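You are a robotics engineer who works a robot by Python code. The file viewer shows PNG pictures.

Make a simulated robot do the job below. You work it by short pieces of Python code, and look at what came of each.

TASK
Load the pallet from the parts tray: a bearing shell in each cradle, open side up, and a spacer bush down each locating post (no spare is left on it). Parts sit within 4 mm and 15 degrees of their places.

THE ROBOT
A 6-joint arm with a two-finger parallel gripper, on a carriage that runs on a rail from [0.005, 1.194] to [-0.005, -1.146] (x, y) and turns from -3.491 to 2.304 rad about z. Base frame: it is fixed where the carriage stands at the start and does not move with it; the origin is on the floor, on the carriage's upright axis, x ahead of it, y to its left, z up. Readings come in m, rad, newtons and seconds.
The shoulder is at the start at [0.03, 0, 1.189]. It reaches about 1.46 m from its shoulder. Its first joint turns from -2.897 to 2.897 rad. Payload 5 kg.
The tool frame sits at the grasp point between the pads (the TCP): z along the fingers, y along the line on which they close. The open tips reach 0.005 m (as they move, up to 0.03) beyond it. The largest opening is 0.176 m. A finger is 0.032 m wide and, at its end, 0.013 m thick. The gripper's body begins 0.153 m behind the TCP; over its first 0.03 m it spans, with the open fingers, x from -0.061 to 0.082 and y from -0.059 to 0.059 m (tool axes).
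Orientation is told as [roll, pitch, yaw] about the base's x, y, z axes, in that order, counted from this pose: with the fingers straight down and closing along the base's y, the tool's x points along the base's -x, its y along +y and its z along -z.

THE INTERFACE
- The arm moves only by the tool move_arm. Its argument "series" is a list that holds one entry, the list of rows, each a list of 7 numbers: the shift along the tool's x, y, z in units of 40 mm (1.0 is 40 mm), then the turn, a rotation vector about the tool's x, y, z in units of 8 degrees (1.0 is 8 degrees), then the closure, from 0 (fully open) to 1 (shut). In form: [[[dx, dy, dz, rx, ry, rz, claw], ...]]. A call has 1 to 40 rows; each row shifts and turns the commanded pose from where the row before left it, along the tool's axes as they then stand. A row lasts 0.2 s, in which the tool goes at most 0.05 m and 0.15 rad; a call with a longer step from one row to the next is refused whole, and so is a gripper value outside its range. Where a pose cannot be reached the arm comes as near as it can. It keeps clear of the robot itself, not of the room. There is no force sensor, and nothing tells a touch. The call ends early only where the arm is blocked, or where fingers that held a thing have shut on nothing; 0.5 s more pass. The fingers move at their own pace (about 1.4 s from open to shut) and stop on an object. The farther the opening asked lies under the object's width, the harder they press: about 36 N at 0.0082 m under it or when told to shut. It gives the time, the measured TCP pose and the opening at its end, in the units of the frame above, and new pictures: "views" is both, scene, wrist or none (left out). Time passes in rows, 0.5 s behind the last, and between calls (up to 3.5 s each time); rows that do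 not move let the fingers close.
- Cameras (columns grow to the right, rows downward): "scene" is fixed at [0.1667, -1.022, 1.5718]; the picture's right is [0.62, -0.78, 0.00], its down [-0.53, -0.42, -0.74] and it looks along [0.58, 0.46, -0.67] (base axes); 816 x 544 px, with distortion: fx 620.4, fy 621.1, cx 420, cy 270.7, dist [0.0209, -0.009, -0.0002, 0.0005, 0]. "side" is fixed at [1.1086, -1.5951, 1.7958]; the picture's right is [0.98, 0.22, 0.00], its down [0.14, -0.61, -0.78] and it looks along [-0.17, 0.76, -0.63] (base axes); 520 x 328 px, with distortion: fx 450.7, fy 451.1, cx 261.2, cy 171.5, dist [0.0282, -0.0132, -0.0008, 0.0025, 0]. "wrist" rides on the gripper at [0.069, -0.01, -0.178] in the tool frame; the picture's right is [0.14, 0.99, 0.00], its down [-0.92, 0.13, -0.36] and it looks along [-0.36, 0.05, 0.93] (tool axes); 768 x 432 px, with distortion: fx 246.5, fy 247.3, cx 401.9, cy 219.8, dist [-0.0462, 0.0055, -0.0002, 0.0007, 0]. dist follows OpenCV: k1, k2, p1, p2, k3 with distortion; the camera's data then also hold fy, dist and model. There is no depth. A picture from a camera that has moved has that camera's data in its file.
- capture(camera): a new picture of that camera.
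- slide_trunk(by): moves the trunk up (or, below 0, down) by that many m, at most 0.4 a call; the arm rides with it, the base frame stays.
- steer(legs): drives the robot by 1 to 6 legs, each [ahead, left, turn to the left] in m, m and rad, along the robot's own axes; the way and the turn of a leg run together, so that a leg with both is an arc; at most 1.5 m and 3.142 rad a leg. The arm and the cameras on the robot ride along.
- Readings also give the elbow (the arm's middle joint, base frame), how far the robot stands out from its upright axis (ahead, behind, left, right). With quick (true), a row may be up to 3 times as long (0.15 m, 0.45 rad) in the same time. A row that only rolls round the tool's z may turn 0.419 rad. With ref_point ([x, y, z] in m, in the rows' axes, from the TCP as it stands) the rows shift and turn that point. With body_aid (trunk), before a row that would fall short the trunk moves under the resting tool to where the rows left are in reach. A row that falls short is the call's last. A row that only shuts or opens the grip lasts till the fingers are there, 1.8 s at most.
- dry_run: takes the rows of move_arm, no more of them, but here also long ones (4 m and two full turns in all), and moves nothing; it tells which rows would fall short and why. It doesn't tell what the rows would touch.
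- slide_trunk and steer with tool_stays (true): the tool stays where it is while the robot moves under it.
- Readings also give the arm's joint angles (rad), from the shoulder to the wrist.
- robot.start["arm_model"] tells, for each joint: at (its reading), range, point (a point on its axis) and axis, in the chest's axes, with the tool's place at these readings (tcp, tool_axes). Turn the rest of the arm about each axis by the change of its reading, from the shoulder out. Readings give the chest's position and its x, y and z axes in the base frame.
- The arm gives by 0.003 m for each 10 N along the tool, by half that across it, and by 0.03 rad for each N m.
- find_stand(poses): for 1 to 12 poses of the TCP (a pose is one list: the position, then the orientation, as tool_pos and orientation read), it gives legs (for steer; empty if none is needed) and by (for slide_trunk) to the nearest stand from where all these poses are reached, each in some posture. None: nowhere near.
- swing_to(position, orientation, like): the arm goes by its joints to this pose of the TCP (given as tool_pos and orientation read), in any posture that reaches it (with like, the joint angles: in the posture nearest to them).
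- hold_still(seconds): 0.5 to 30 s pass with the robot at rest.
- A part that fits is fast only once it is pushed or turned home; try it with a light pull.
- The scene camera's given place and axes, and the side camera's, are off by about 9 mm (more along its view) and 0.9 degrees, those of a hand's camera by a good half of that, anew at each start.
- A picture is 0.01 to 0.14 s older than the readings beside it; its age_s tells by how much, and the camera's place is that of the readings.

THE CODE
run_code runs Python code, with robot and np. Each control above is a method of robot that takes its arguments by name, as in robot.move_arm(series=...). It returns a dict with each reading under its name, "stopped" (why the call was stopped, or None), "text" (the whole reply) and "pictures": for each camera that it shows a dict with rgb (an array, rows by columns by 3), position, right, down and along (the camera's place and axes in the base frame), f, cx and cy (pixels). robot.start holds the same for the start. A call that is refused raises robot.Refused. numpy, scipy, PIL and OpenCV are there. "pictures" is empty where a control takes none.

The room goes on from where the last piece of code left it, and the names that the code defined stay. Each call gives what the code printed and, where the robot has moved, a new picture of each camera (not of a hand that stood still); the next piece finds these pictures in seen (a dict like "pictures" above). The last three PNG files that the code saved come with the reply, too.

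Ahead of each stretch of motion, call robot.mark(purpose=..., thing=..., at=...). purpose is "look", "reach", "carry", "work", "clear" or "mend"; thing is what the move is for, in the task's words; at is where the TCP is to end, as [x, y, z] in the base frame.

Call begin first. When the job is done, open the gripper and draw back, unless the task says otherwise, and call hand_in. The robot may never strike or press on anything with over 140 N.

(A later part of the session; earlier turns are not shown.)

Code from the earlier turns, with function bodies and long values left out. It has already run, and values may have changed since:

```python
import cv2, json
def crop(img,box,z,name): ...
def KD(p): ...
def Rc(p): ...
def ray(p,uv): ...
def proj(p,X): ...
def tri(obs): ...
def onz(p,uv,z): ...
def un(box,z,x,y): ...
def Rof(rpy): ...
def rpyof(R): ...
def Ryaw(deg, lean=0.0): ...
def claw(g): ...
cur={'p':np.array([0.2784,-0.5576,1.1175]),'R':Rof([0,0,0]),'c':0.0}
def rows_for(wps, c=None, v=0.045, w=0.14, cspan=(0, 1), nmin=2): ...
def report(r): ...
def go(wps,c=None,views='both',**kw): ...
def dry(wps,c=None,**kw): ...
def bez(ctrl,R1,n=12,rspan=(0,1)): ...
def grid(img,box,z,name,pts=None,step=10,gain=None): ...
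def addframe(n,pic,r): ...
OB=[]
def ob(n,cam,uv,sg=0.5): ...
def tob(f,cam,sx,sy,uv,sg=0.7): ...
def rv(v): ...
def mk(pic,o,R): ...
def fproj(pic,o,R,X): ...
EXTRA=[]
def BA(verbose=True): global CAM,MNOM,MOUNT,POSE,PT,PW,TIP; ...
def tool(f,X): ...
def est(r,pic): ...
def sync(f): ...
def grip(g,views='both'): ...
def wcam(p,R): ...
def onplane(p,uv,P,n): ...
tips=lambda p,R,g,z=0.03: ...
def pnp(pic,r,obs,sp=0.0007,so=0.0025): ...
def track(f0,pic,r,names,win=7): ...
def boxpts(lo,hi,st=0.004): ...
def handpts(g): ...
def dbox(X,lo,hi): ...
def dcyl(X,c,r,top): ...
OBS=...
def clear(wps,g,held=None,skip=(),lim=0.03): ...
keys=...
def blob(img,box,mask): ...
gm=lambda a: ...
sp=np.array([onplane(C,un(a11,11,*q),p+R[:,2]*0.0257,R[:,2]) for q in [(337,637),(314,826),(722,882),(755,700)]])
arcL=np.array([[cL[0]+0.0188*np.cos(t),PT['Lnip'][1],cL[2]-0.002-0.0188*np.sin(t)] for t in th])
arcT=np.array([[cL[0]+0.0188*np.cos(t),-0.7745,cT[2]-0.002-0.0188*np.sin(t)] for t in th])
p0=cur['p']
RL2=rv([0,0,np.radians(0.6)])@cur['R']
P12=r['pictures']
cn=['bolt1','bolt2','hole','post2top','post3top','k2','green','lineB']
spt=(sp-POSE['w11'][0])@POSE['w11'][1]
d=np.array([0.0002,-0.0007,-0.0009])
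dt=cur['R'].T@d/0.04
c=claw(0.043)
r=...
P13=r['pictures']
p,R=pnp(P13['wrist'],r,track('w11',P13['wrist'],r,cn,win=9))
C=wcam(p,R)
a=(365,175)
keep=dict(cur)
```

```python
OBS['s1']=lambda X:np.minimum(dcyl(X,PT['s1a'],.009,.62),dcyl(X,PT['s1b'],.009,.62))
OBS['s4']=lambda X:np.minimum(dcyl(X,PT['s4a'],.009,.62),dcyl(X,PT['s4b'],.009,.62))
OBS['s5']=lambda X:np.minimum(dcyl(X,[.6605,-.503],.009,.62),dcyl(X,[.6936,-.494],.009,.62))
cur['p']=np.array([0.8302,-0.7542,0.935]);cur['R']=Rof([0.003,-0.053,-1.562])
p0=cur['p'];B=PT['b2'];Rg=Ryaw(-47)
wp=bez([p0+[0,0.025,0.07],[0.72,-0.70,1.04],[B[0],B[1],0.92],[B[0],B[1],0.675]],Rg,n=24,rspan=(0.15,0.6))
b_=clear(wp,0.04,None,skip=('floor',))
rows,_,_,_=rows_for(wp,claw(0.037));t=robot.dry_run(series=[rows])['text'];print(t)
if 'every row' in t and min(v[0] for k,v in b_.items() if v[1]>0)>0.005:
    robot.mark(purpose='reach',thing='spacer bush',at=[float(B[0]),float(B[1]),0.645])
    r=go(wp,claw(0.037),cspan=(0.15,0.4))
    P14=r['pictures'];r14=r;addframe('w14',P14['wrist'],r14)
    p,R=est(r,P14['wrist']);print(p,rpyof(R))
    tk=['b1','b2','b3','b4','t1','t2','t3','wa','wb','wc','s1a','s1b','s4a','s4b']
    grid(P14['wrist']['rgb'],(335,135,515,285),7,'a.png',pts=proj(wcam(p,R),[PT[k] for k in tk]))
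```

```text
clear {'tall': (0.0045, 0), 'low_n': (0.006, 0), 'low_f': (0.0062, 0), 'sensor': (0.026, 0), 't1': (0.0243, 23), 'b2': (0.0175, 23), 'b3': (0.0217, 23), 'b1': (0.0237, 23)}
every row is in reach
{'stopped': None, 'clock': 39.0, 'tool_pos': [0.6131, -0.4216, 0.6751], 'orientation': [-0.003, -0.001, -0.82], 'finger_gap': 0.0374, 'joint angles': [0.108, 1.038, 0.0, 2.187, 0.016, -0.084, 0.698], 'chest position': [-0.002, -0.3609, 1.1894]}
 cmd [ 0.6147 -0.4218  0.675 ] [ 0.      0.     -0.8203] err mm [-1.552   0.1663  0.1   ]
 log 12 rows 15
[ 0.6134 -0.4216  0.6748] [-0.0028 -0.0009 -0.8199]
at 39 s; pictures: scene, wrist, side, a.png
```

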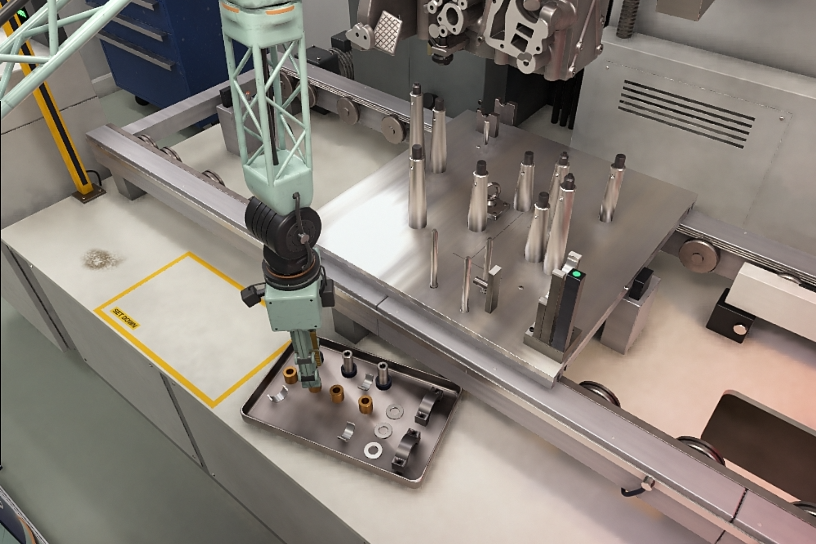

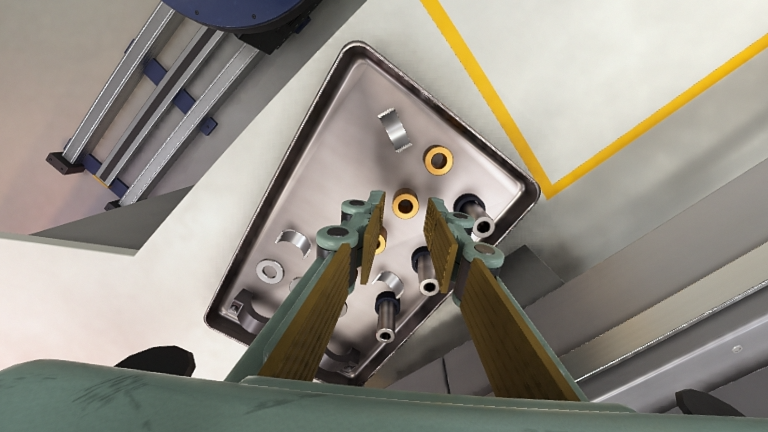

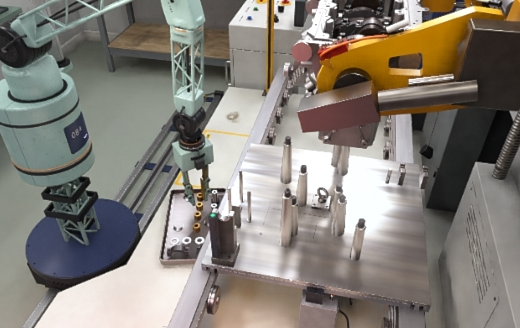

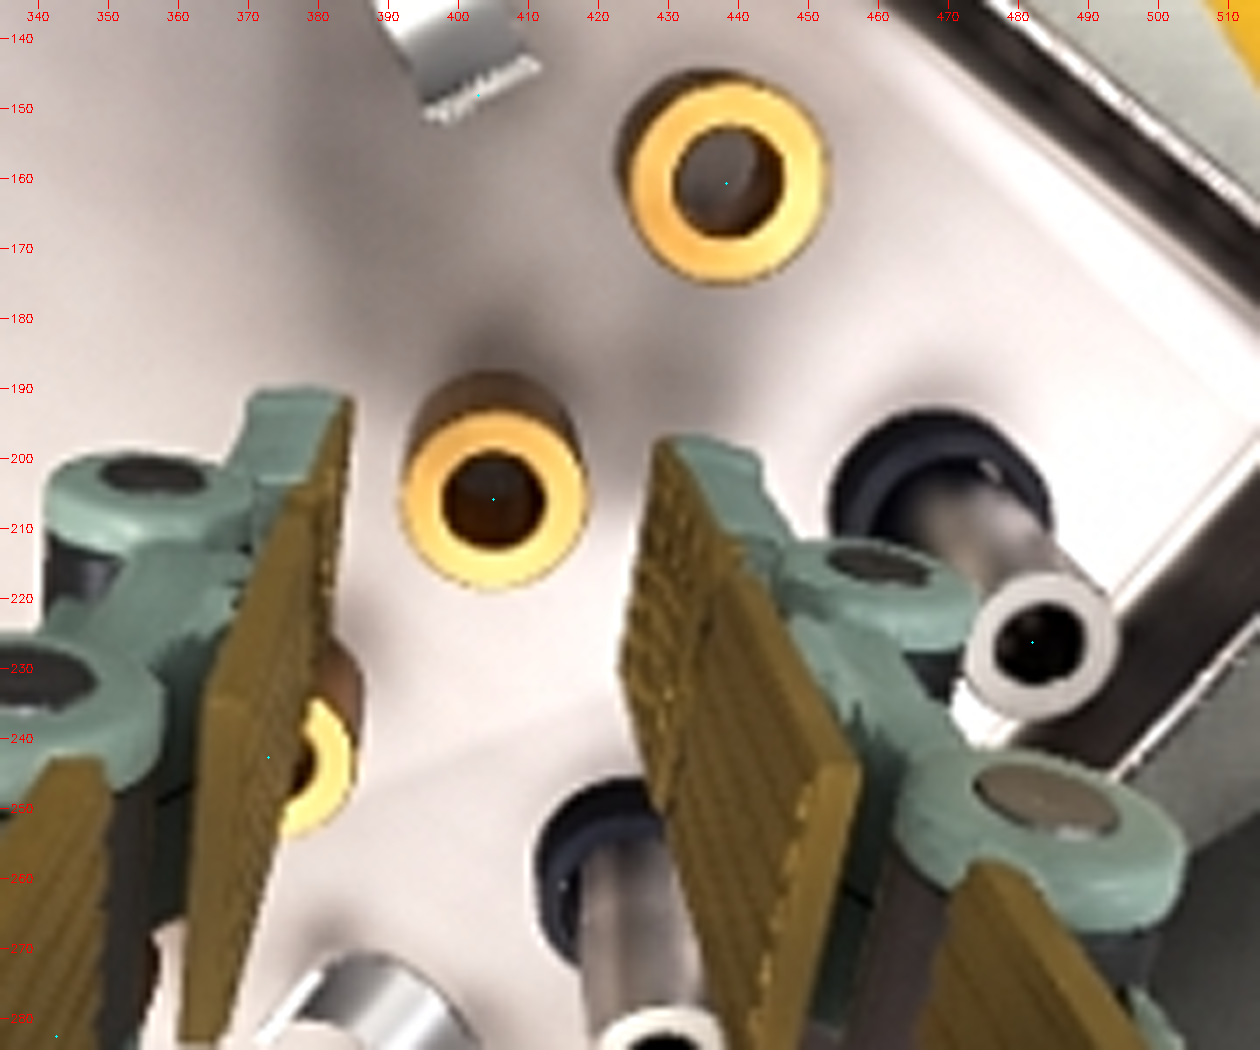

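```python
from scipy import ndimage as ndi
def ring(pic,uv,rmax=13,sign=1,rmin=2.5):
    # centre of a dark (sign 1) or bright (-1) round spot by radial edges
    g=ndi.gaussian_filter(pic['rgb'][...,0].astype(float),0.5);c=np.array(uv,float)
    for _ in range(3):
        an=np.linspace(0,2*np.pi,48,endpoint=False);rr=np.arange(rmin,rmax,0.1);E=[]
        for a_ in an:
            v=ndi.map_coordinates(g,[c[1]+rr*np.sin(a_),c[0]+rr*np.cos(a_)],order=1)
            k=np.argmax(sign*ndi.gaussian_filter1d(v,5,order=1,mode='nearest'));E.append(c+rr[k]*np.array([np.cos(a_),np.sin(a_)]))
        el=cv2.fitEllipse(np.array(E,np.float32));c=np.array(el[0])
    return c,el[1]
o=[]
for n in('b1','b2','t1','t2','t3'):
    c_,ax=ring(P14['wrist'],proj(wcam(p,R),PT[n])[0],11 if n[0]=='b' else 8.5);o.append((n,c_));ob(n,'w14',c_,0.3);print(n,c_,ax)
p,R=pnp(P14['wrist'],r14,o)
Bt=(onz(wcam(p,R),o[1][1],0.6252)-p)@R;print(Bt)
cur['p']=p.copy()
r=go([(p+R@(Bt-[0,0,0.019]),cur['R'])],v=0.018)
ra=r
r=grip(0.019)
P15=r['pictures'];r15=r
grid(ra['pictures']['wrist']['rgb'],(350,170,470,260),9,'a.png')
grid(r['pictures']['wrist']['rgb'],(350,170,470,260),9,'b.png')
```

```text
b1 [438.5201 160.5224] (15.735876083374023, 16.71641731262207)
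b2 [405.0097 206.0459] (14.182881355285645, 14.941853523254395)
t1 [483.1413 226.5785] (11.493501663208008, 13.5903902053833)
t2 [429.1949 286.7734] (9.201332092285156, 11.83647346496582)
t3 [385.0369 335.5179] (7.2568511962890625, 10.841988563537598)
pnp rms px 0.14102970956549363 [ 0.0001 -0.0003 -0.0017  0.0004  0.0001 -0.0014]
[-0.0006  0.0008  0.0479]
{'stopped': None, 'clock': 40.2, 'tool_pos': [0.6146, -0.4233, 0.6449], 'orientation': [0.001, -0.001, -0.818], 'finger_gap': 0.0374, 'joint angles': [0.108, 1.087, 0.0, 2.164, 0.007, -0.112, 0.705], 'chest position': [-0.002, -0.3608, 1.1894]}
 cmd [ 0.6145 -0.4218  0.6442] [ 0.      0.     -0.8203] err mm [ 0.1352 -1.499   0.7001]
 log 13 rows 4
{'stopped': None, 'clock': 41.0, 'tool_pos': [0.6146, -0.4233, 0.6448], 'orientation': [0.001, -0.001, -0.818], 'finger_gap': 0.0263, 'joint angles': [0.108, 1.087, 0.0, 2.164, 0.007, -0.112, 0.707], 'chest position': [-0.0018, -0.3608, 1.1894]}
 cmd [ 0.6145 -0.4218  0.6442] [ 0.      0.     -0.8203] err mm [ 0.1352 -1.499   0.6001]
at 41 s; pictures: scene, wrist, side, a.png, b.png
```

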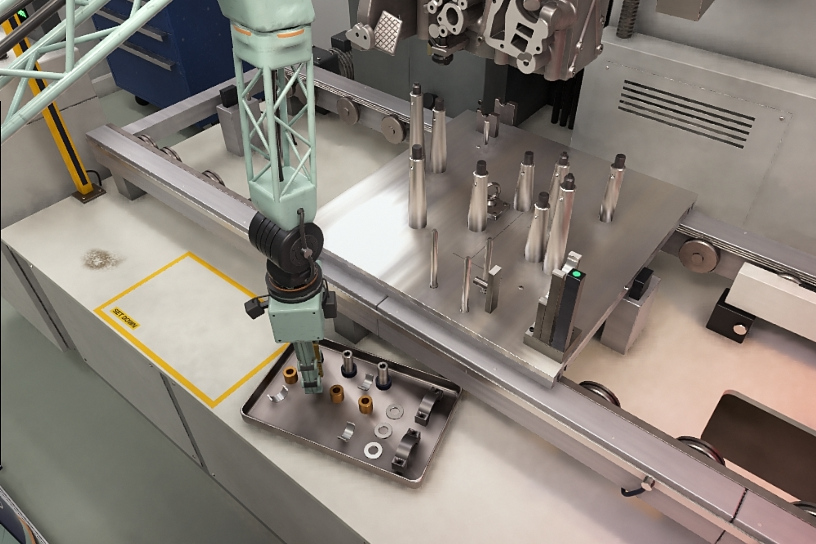

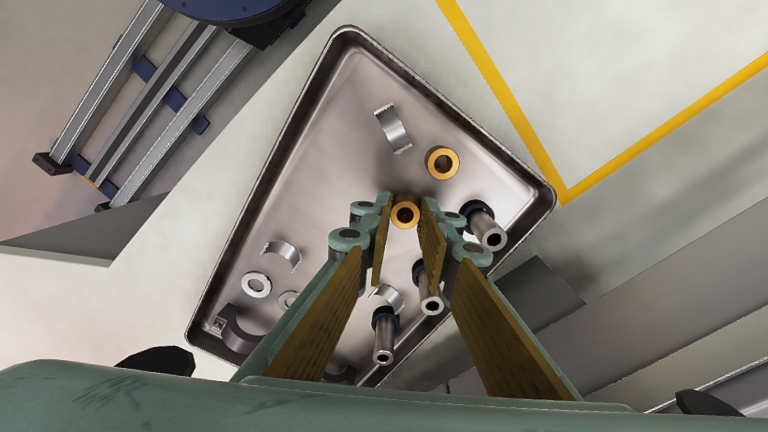

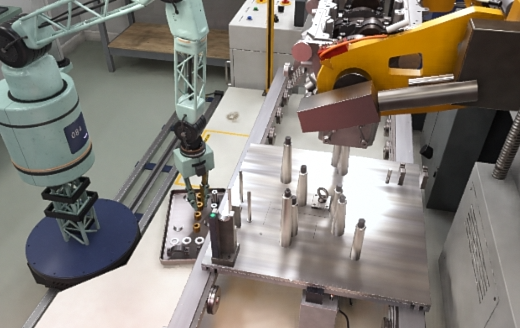

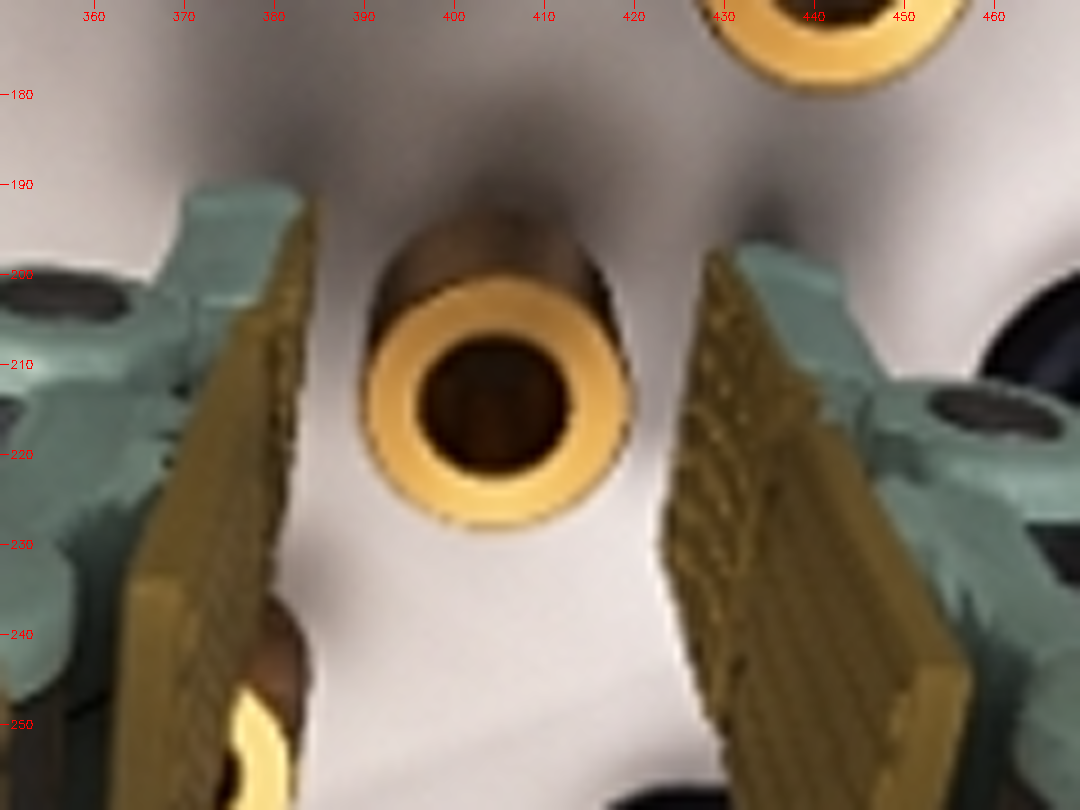

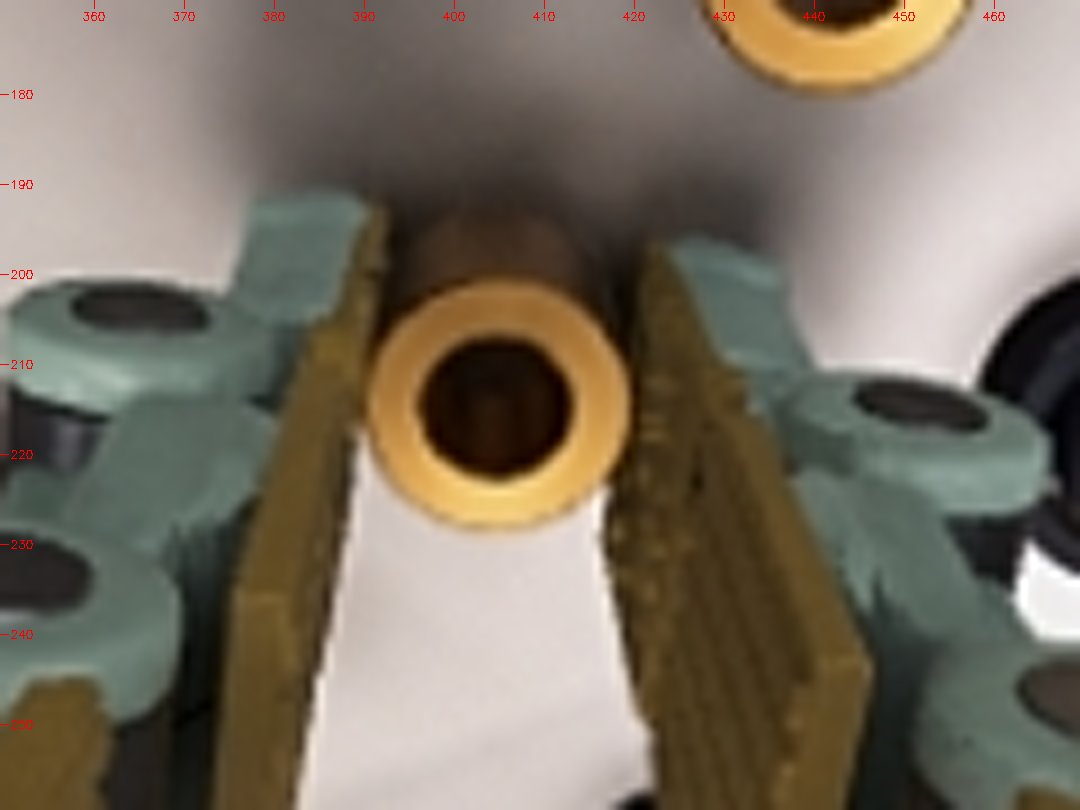

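```python
def bush_in_hand(pic,z=0.0193):
    c_,ax=ring(pic,(404.7,214.7),12);C=wcam(np.zeros(3),np.eye(3))
    return onz(C,c_,z),ax
Bh,ax=bush_in_hand(P15['wrist']);print(Bh,ax)
C0=wcam(np.zeros(3),np.eye(3));print('bottom edge',onplane(C0,un((350,170),9,512,211),[Bh[0]+0.013,0,0],[1,0,0]))
hb=np.array([[0.013*np.cos(t),0.013*np.sin(t),z] for t in np.linspace(0,6.28,16) for z in(0.02,0.035,0.047)]+[[0,0,0.047]])
p0=cur['p'];R=cur['R'];X=np.array([0.817,-0.5525,0.99])-R@np.array([Bh[0],Bh[1],0])
wp=bez([[p0[0],p0[1],0.86],[0.66,-0.45,1.03],[X[0]-0.01,X[1]+0.007,1.05],X],R,n=24)
b_=clear(wp,0.0263,hb,skip=('floor','b2'))
rows,_,_,_=rows_for(wp,v=0.04);t=robot.dry_run(series=[rows])['text'];print(t)
if 'every row' in t and min(v[0] for k,v in b_.items())>0.008:
    robot.mark(purpose='carry',thing='spacer bush',at=[float(X[0]),float(X[1]),0.847])
    r=go(wp,v=0.04)
    P16=r['pictures'];r16=r;addframe('w16',P16['wrist'],r16)
    p,R=est(r,P16['wrist']);print(p,rpyof(R))
    keys=[k for k in PT if k[0] in 'TLk' or k[:4] in('bolt','post','hole','line') or k[:3] in('pin','peg')]
    grid(P16['wrist']['rgb'],(355,145,455,245),11,'a.png',pts=proj(wcam(p,R),[PT[k] for k in keys]))
    grid(P16['wrist']['rgb'],(200,130,620,380),3,'b.png',pts=proj(wcam(p,R),[PT[k] for k in keys]),step=20)
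    grid(P16['scene']['rgb'],(395,180,475,300),9,'c.png',pts=proj(CAM['S'],tips(p,R,0.0263)))
```

```text
[ 0.0006 -0.0001  0.0193] (16.01045799255371, 17.075576782226562)
bottom edge [0.0136 0.0001 0.0428]
clear {'t1': (0.0153, 0), 'b1': (0.0176, 0), 'b3': (0.0146, 0), 's1': (0.0279, 0), 'post1': (0.0157, 23)}
every row is in reach
{'stopped': None, 'clock': 44.5, 'tool_pos': [0.817, -0.5538, 0.9931], 'orientation': [0.001, -0.001, -0.818], 'finger_gap': 0.0263, 'joint angles': [0.243, 0.724, 0.0, 1.686, 0.0, 0.73, 0.579], 'chest position': [-0.002, -0.3607, 1.1894]}
 cmd [ 0.8175 -0.5529  0.99  ] [ 0.      0.     -0.8203] err mm [-0.4762 -0.8651  3.1   ]
 log 15 rows 15
[ 0.8172 -0.5529  0.9923] [ 0.0009 -0.0008 -0.8183]
at 44 s; pictures: scene, wrist, side, a.png, b.png, c.png
```

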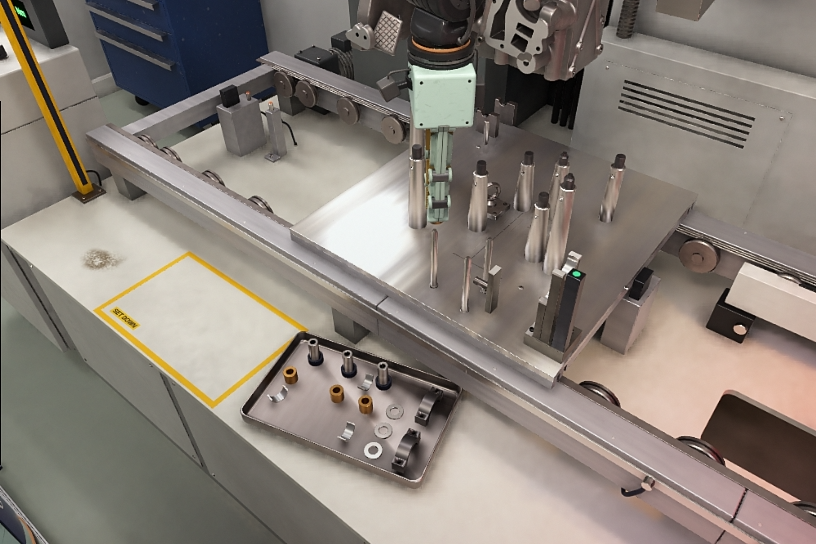

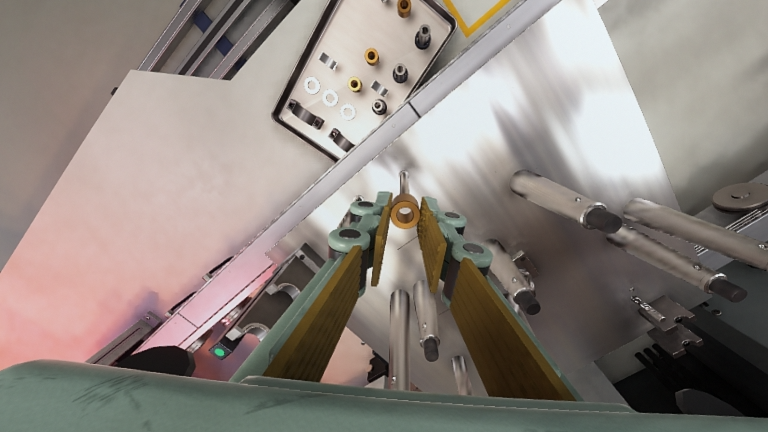

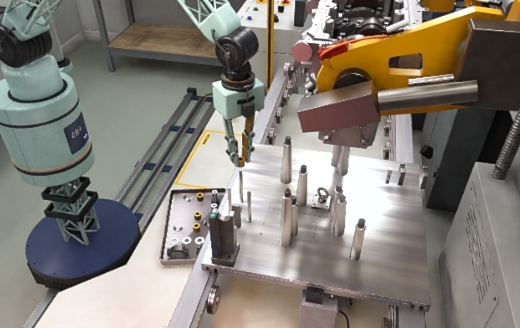

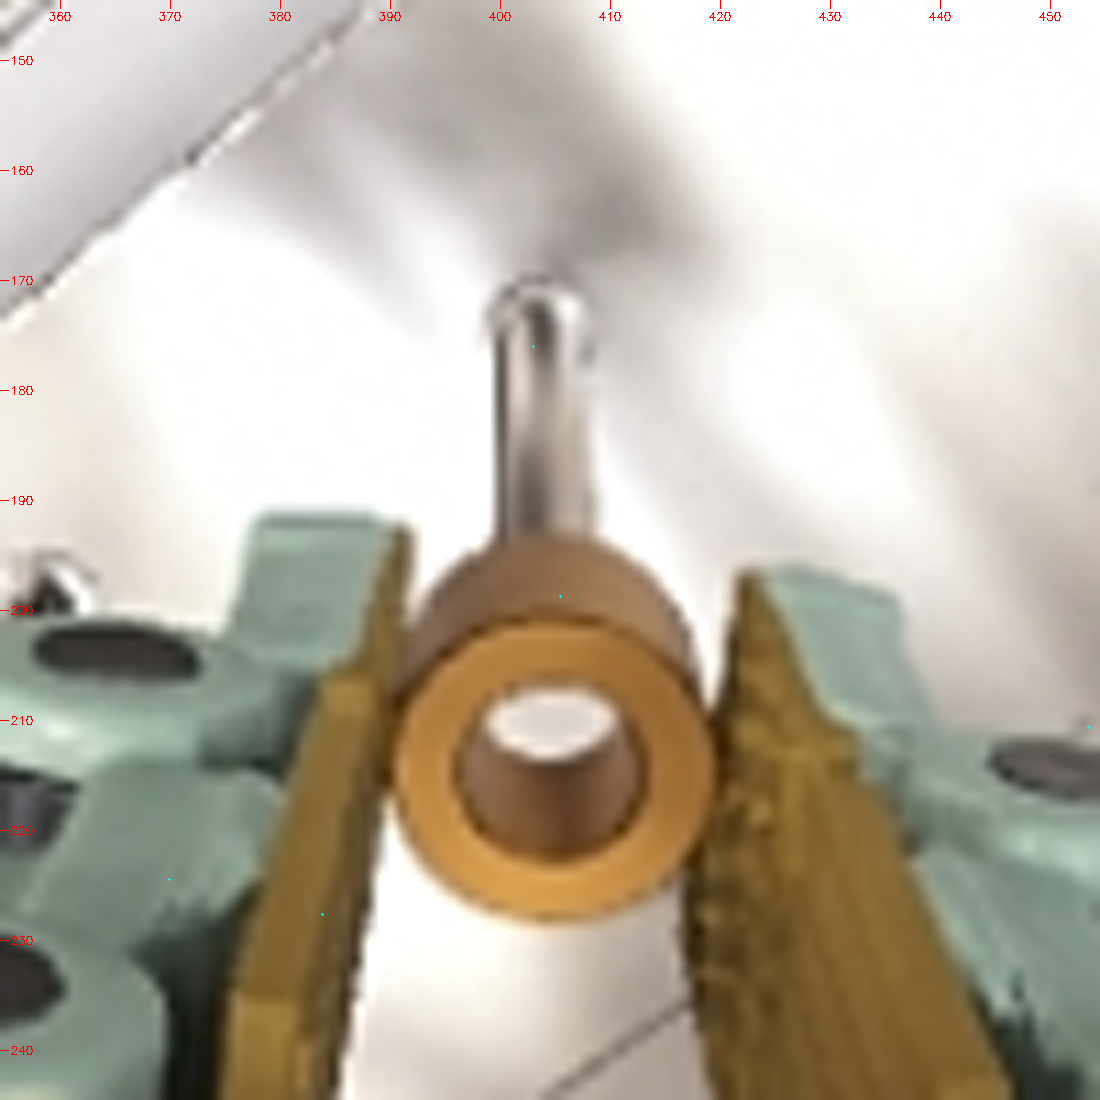

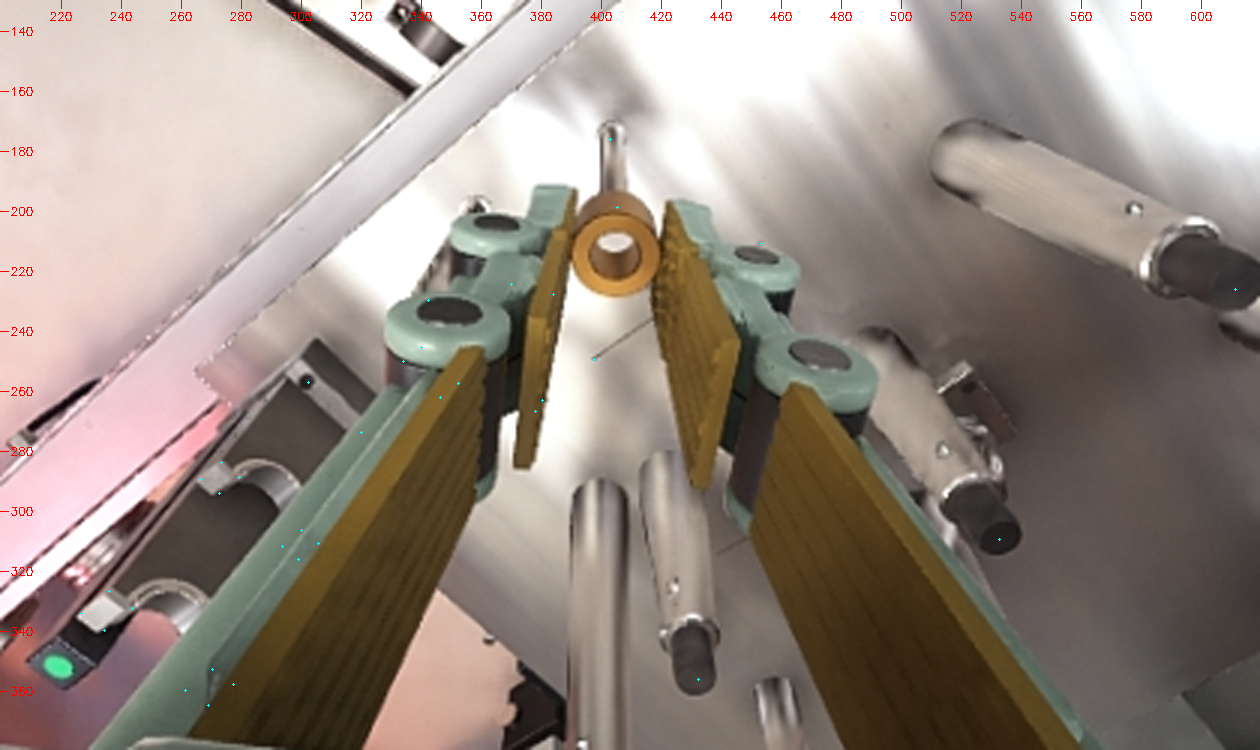

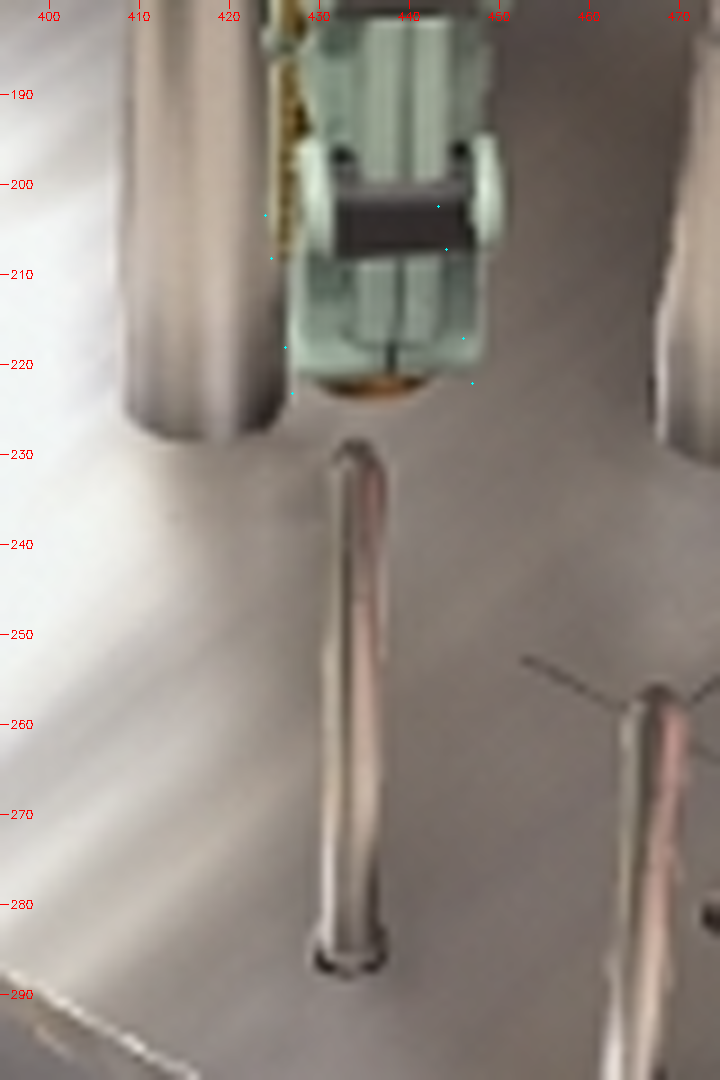

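```python
pic=P16['wrist'];C=wcam(p,R)
for n in('b3','b4','t2','t3'):
    c_,ax=ring(pic,proj(C,PT[n])[0],6,rmin=1.2);print(n,c_-proj(C,PT[n])[0],ax);ob(n,'w16',c_,0.4)
ob('green','w16',blob(pic['rgb'],(210,343,228,360),gm),0.3)
for n,q in dict(lineB=(592,360),bolt1=(305,380),pin3=(1001,536),pin5=(696,678)).items(): ob(n,'w16',un((200,130),3,*q),0.7)
ob('post1bot','w16',un((355,145),11,542,327),0.6)
OB[:]=[o for o in OB if not(o[0] in('post1bot','post1top') and o[1]=='S')]
ob('post1bot','S',un((395,180),9,350,950),0.4);ob('post1top','S',un((395,180),9,357,452),0.4)
EXTRA[:]=[lambda D:(D['post1top'][:2]-D['post1bot'][:2])/0.0003,lambda D:(D['post1bot'][2]-D['hole'][2]-0.001)/0.001]
BA([k for k in PT if k[:4] in('post','hole') or k[0]=='b'])
p,R=POSE['w16'];print(p,rpyof(R));Bh,ax=bush_in_hand(pic);print('bush',Bh,onz(wcam(np.zeros(3),np.eye(3)),un((355,145),11,552,770),0.0193))
print('post top in tool',tool('w16',PT['post1top']),'bot',tool('w16',PT['post1bot']))
def circ(c,r,z,n=24): return np.array([[c[0]+r*np.cos(t),c[1]+r*np.sin(t),z] for t in np.linspace(0,2*np.pi,n,endpoint=False)])
X=PT['post1top'];M=np.r_[circ(X,0.007,0.799),circ(X,0.005,0.85),circ(X,0.005,0.89),circ(X,0.005,0.92),p+circ([0.0006,0],0.0131,0.0433)@R.T,p+circ([0.0006,0],0.0072,0.0433)@R.T]
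grid(pic['rgb'],(375,160,435,235),14,'a.png',pts=proj(CAM['w16'],M))
grid(P16['scene']['rgb'],(415,205,455,295),12,'c.png',pts=proj(CAM['S'],M))
grid(seen['side']['rgb'],(222,145,262,210),14,'b.png',pts=proj(CAM['D'],M))
```

```text
b3 [-0.4677  0.1184] (7.109958171844482, 8.401017189025879)
b4 [-0.4327  0.1396] (6.927382946014404, 7.815552711486816)
t2 [-0.5722 -0.0923] (5.585482120513916, 6.8417205810546875)
t3 [-0.4795 -0.1538] (5.707351207733154, 6.347298622131348)
S rms 0.34 []
D rms 0.25 []
w0 rms 0.2 []
w1 rms 0.41 [('s4a', array([-0.2,  1.4]))]
w3 rms 0.17 []
w5 rms 0.24 []
w6 rms 0.19 []
w9 rms 0.09 []
w11 rms 0.18 []
w14 rms 0.11 []
w16 rms 0.31 []
corr [[ 0.0035 -0.0071  0.0074 -0.0056  0.0085 -0.0097]
 [-0.0013  0.0007  0.0017 -0.0009 -0.0051 -0.002 ]
 [ 0.0008 -0.0027  0.0002 -0.0017  0.0068  0.007 ]] [ 0.0005 -0.0008  0.0002] sd mount [0.0005 0.0005 0.0008 0.0018 0.0016 0.0017]
tip {'w0': 0.0049, 'w1': 0.0299, 'w3': 0.0298, 'w5': 0.0301, 'w6': 0.031, 'w9': 0.0305, 'w11': 0.0312} [0.0158 0.    ]
post1top [ 0.8167 -0.5517  0.9262] [0.8 0.7 1.4]
post1bot [ 0.8167 -0.5518  0.7984] [0.8 0.7 1.3]
post2top [ 0.8017 -0.6298  0.9172] [0.5 0.6 1.9]
post3top [ 0.8633 -0.6307  0.9167] [0.6 0.7 2.1]
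post3bot [ 0.8627 -0.6309  0.7971] [2.4 2.2 3.3]
hole [ 0.9084 -0.6787  0.7982] [0.6 0.6 1.2]
b1 [ 0.6003 -0.3714  0.6255] [0.5 0.5 1.1]
b2 [ 0.6144 -0.4218  0.6255] [0.5 0.5 1.1]
b3 [ 0.6243 -0.4724  0.6254] [0.6 0.6 1.1]
b4 [ 0.6394 -0.531   0.6254] [0.5 0.5 1.1]
bolt1 [ 0.81   -0.7554  0.827 ] [0.6 0.6 1.3]
bolt2 [ 0.8497 -0.7555  0.8269] [0.6 0.7 1.9]
[ 0.8177 -0.553   0.9926] [ 0.0017  0.0002 -0.818 ]
bush [ 0.0004 -0.0002  0.0193] [ 0.0009 -0.0001  0.0193]
post top in tool [0.0016 0.     0.0664] bot [ 0.0016 -0.0002  0.1941]
at 44 s; pictures: a.png, c.png, b.png
```

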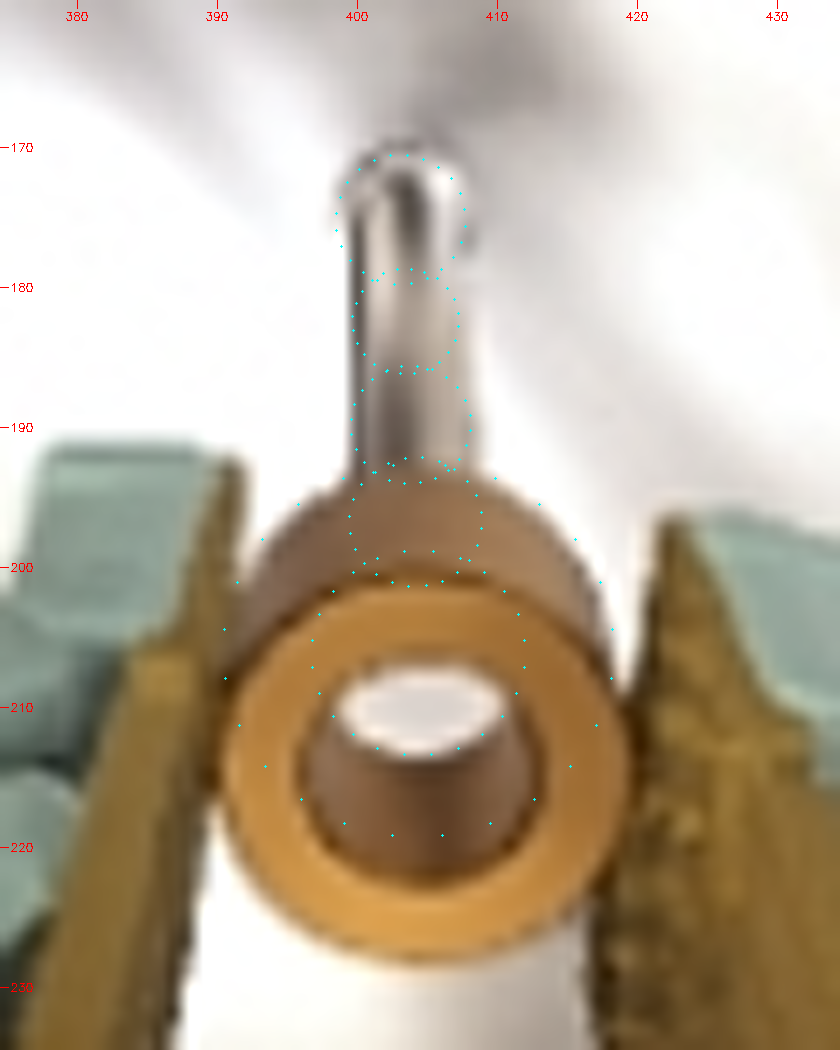

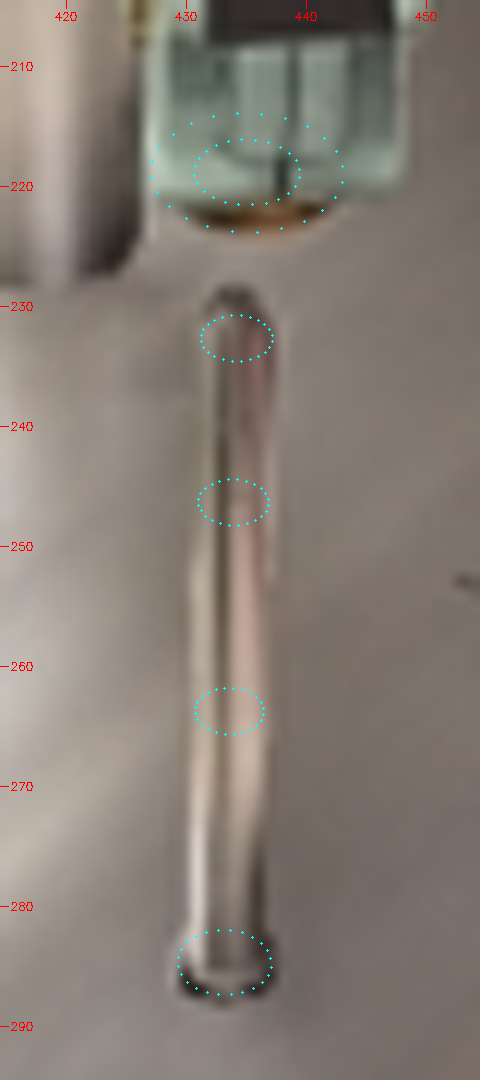

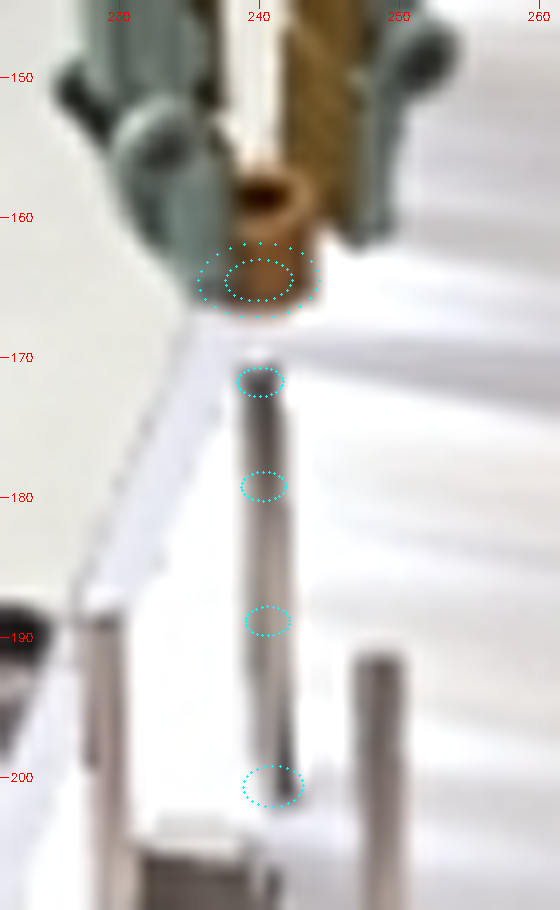

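```python
cur['p']=p.copy();cur['R']=Rof([0.0008,0,-0.819]);R=cur['R']
xy=p+R@np.array([0.0013,0,0])
r=go(bez([[xy[0],xy[1],0.98],[xy[0],xy[1],0.975],[xy[0],xy[1],0.955]],R,n=8),v=0.014)
ra=r
e=np.array(r['tool_pos'])-cur['p'];Bh2,_=bush_in_hand(r['pictures']['wrist']);print(Bh2)
grid(ra['pictures']['wrist']['rgb'],(355,145,455,245),9,'a.png')
if e[2]<0.003:
    r=go([([xy[0],xy[1],0.848],R)],v=0.025)
    P17=r['pictures'];r17=r
    grid(P17['wrist']['rgb'],(355,165,455,305),8,'b.png')
    grid(P17['scene']['rgb'],(400,240,470,305),12,'c.png')
```

```text
{'stopped': None, 'clock': 45.7, 'tool_pos': [0.8181, -0.5512, 0.9539], 'orientation': [0.001, 0.0, -0.818], 'finger_gap': 0.0263, 'joint angles': [0.241, 0.766, 0.0, 1.702, -0.002, 0.674, 0.581], 'chest position': [-0.0017, -0.3609, 1.1894]}
 cmd [ 0.8168 -0.5521  0.955 ] [ 0.0008  0.     -0.819 ] err mm [ 1.2628  0.8645 -1.1   ]
 log 16 rows 5
[ 0.0008 -0.0001  0.0193]
{'stopped': None, 'clock': 47.4, 'tool_pos': [0.8165, -0.5517, 0.849], 'orientation': [0.001, -0.001, -0.818], 'finger_gap': 0.0263, 'joint angles': [0.241, 0.89, 0.0, 1.719, -0.002, 0.529, 0.581], 'chest position': [-0.0018, -0.3608, 1.1894]}
 cmd [ 0.8168 -0.5521  0.848 ] [ 0.0008  0.     -0.819 ] err mm [-0.3372  0.3645  1.    ]
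 log 17 rows 6
at 47 s; pictures: scene, wrist, side, a.png, b.png, c.png
```

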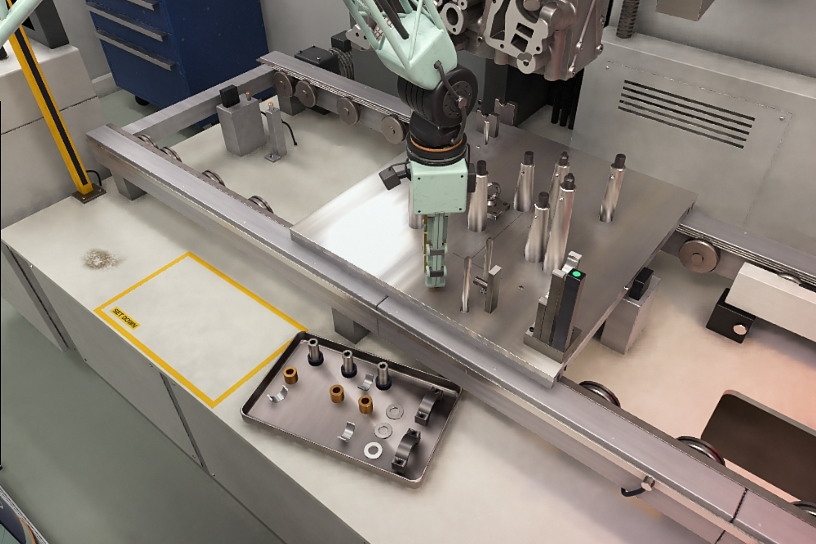

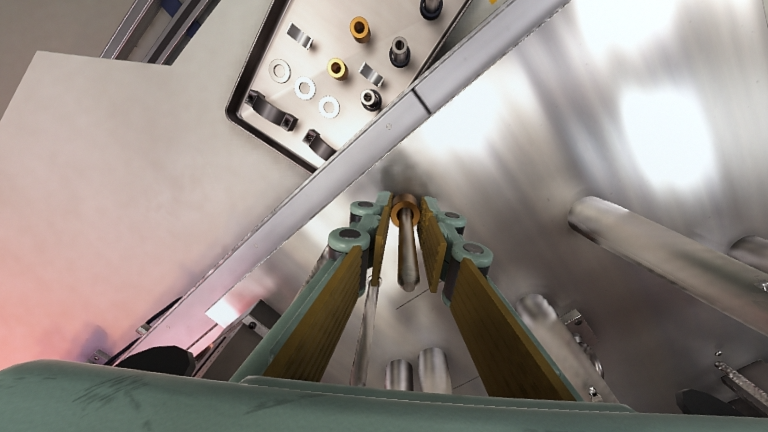

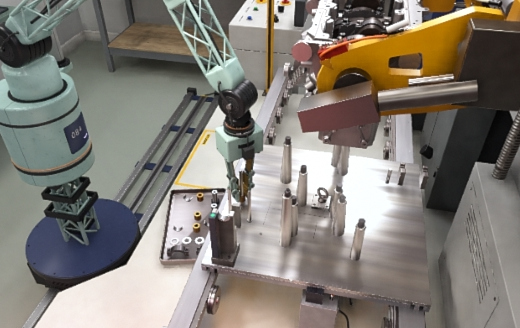

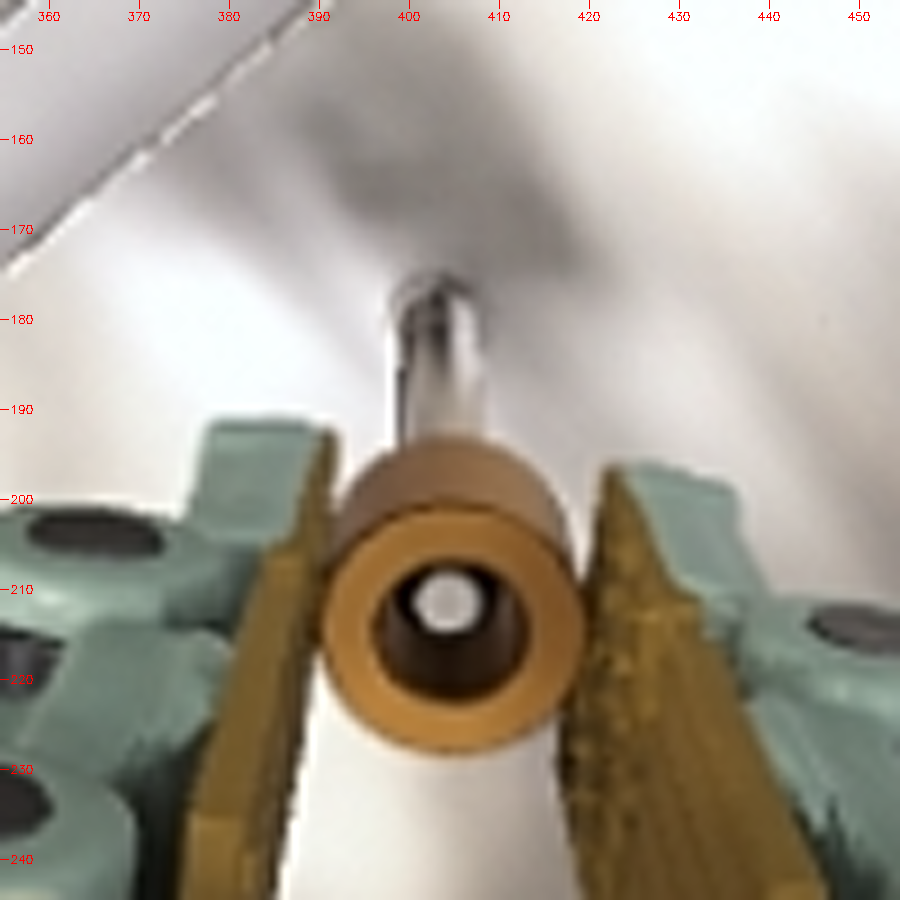

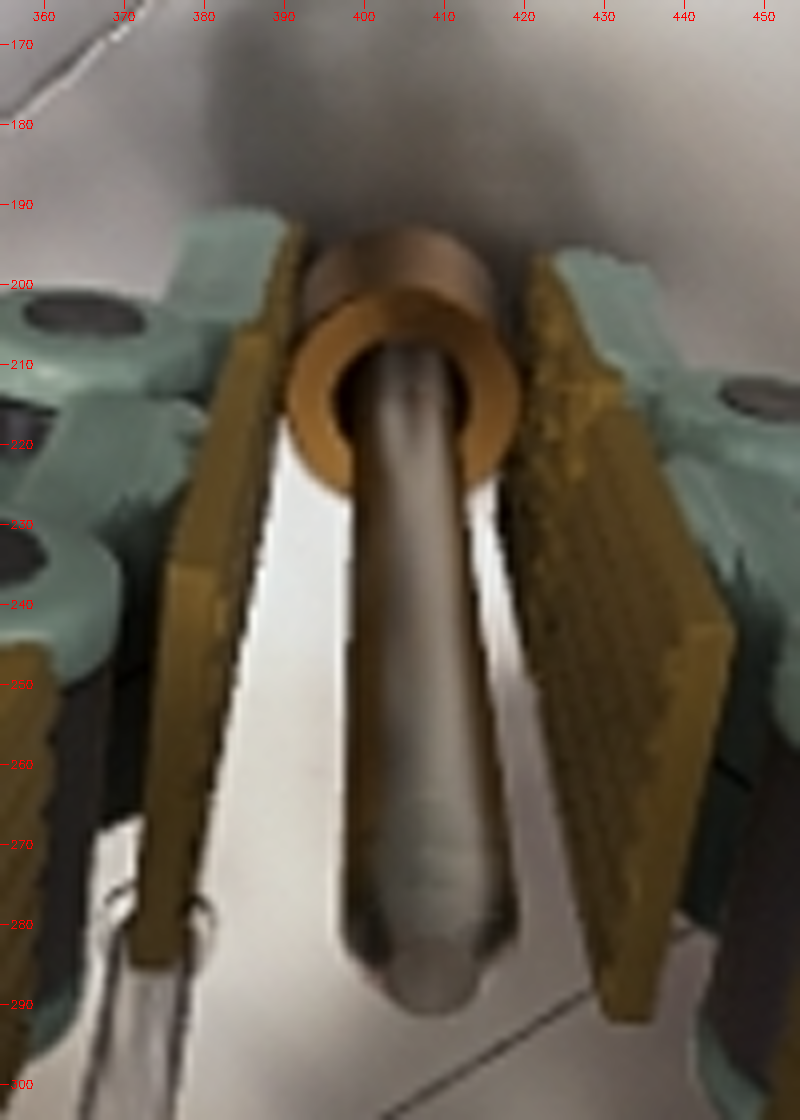

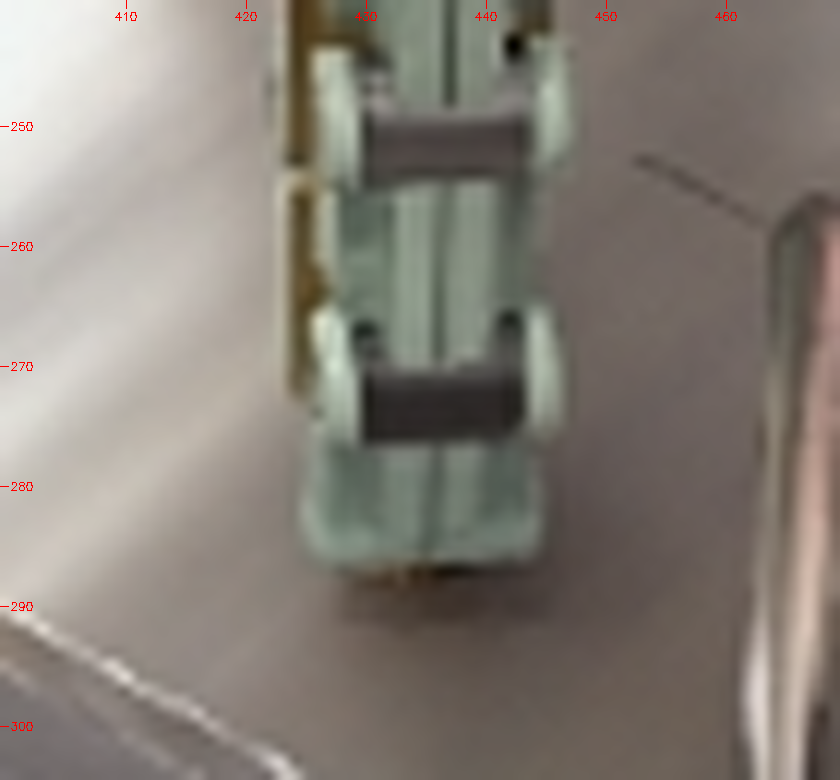

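```python
R=cur['R'];r=go([(cur['p']+R@np.array([0,0.0005,0.0075]),R)],v=0.008)
P18=r['pictures'];r18=r;print(est(r,P18['wrist'])[0],est(r17,P17['wrist'])[0])
grid(P18['wrist']['rgb'],(355,165,455,305),8,'b.png')
grid(P18['scene']['rgb'],(400,240,470,305),12,'c.png')
```

```text
{'stopped': None, 'clock': 48.1, 'tool_pos': [0.8164, -0.5523, 0.844], 'orientation': [0.001, -0.001, -0.818], 'finger_gap': 0.0263, 'joint angles': [0.241, 0.895, 0.0, 1.716, -0.002, 0.531, 0.581], 'chest position': [-0.0023, -0.3607, 1.1896]}
 cmd [ 0.8172 -0.5517  0.8405] [ 0.0008  0.     -0.819 ] err mm [-0.8068 -0.5811  3.4996]
 log 18 rows 3
[ 0.8172 -0.552   0.8444] [ 0.8172 -0.5516  0.8484]
at 48 s; pictures: scene, wrist, side, b.png, c.png
```

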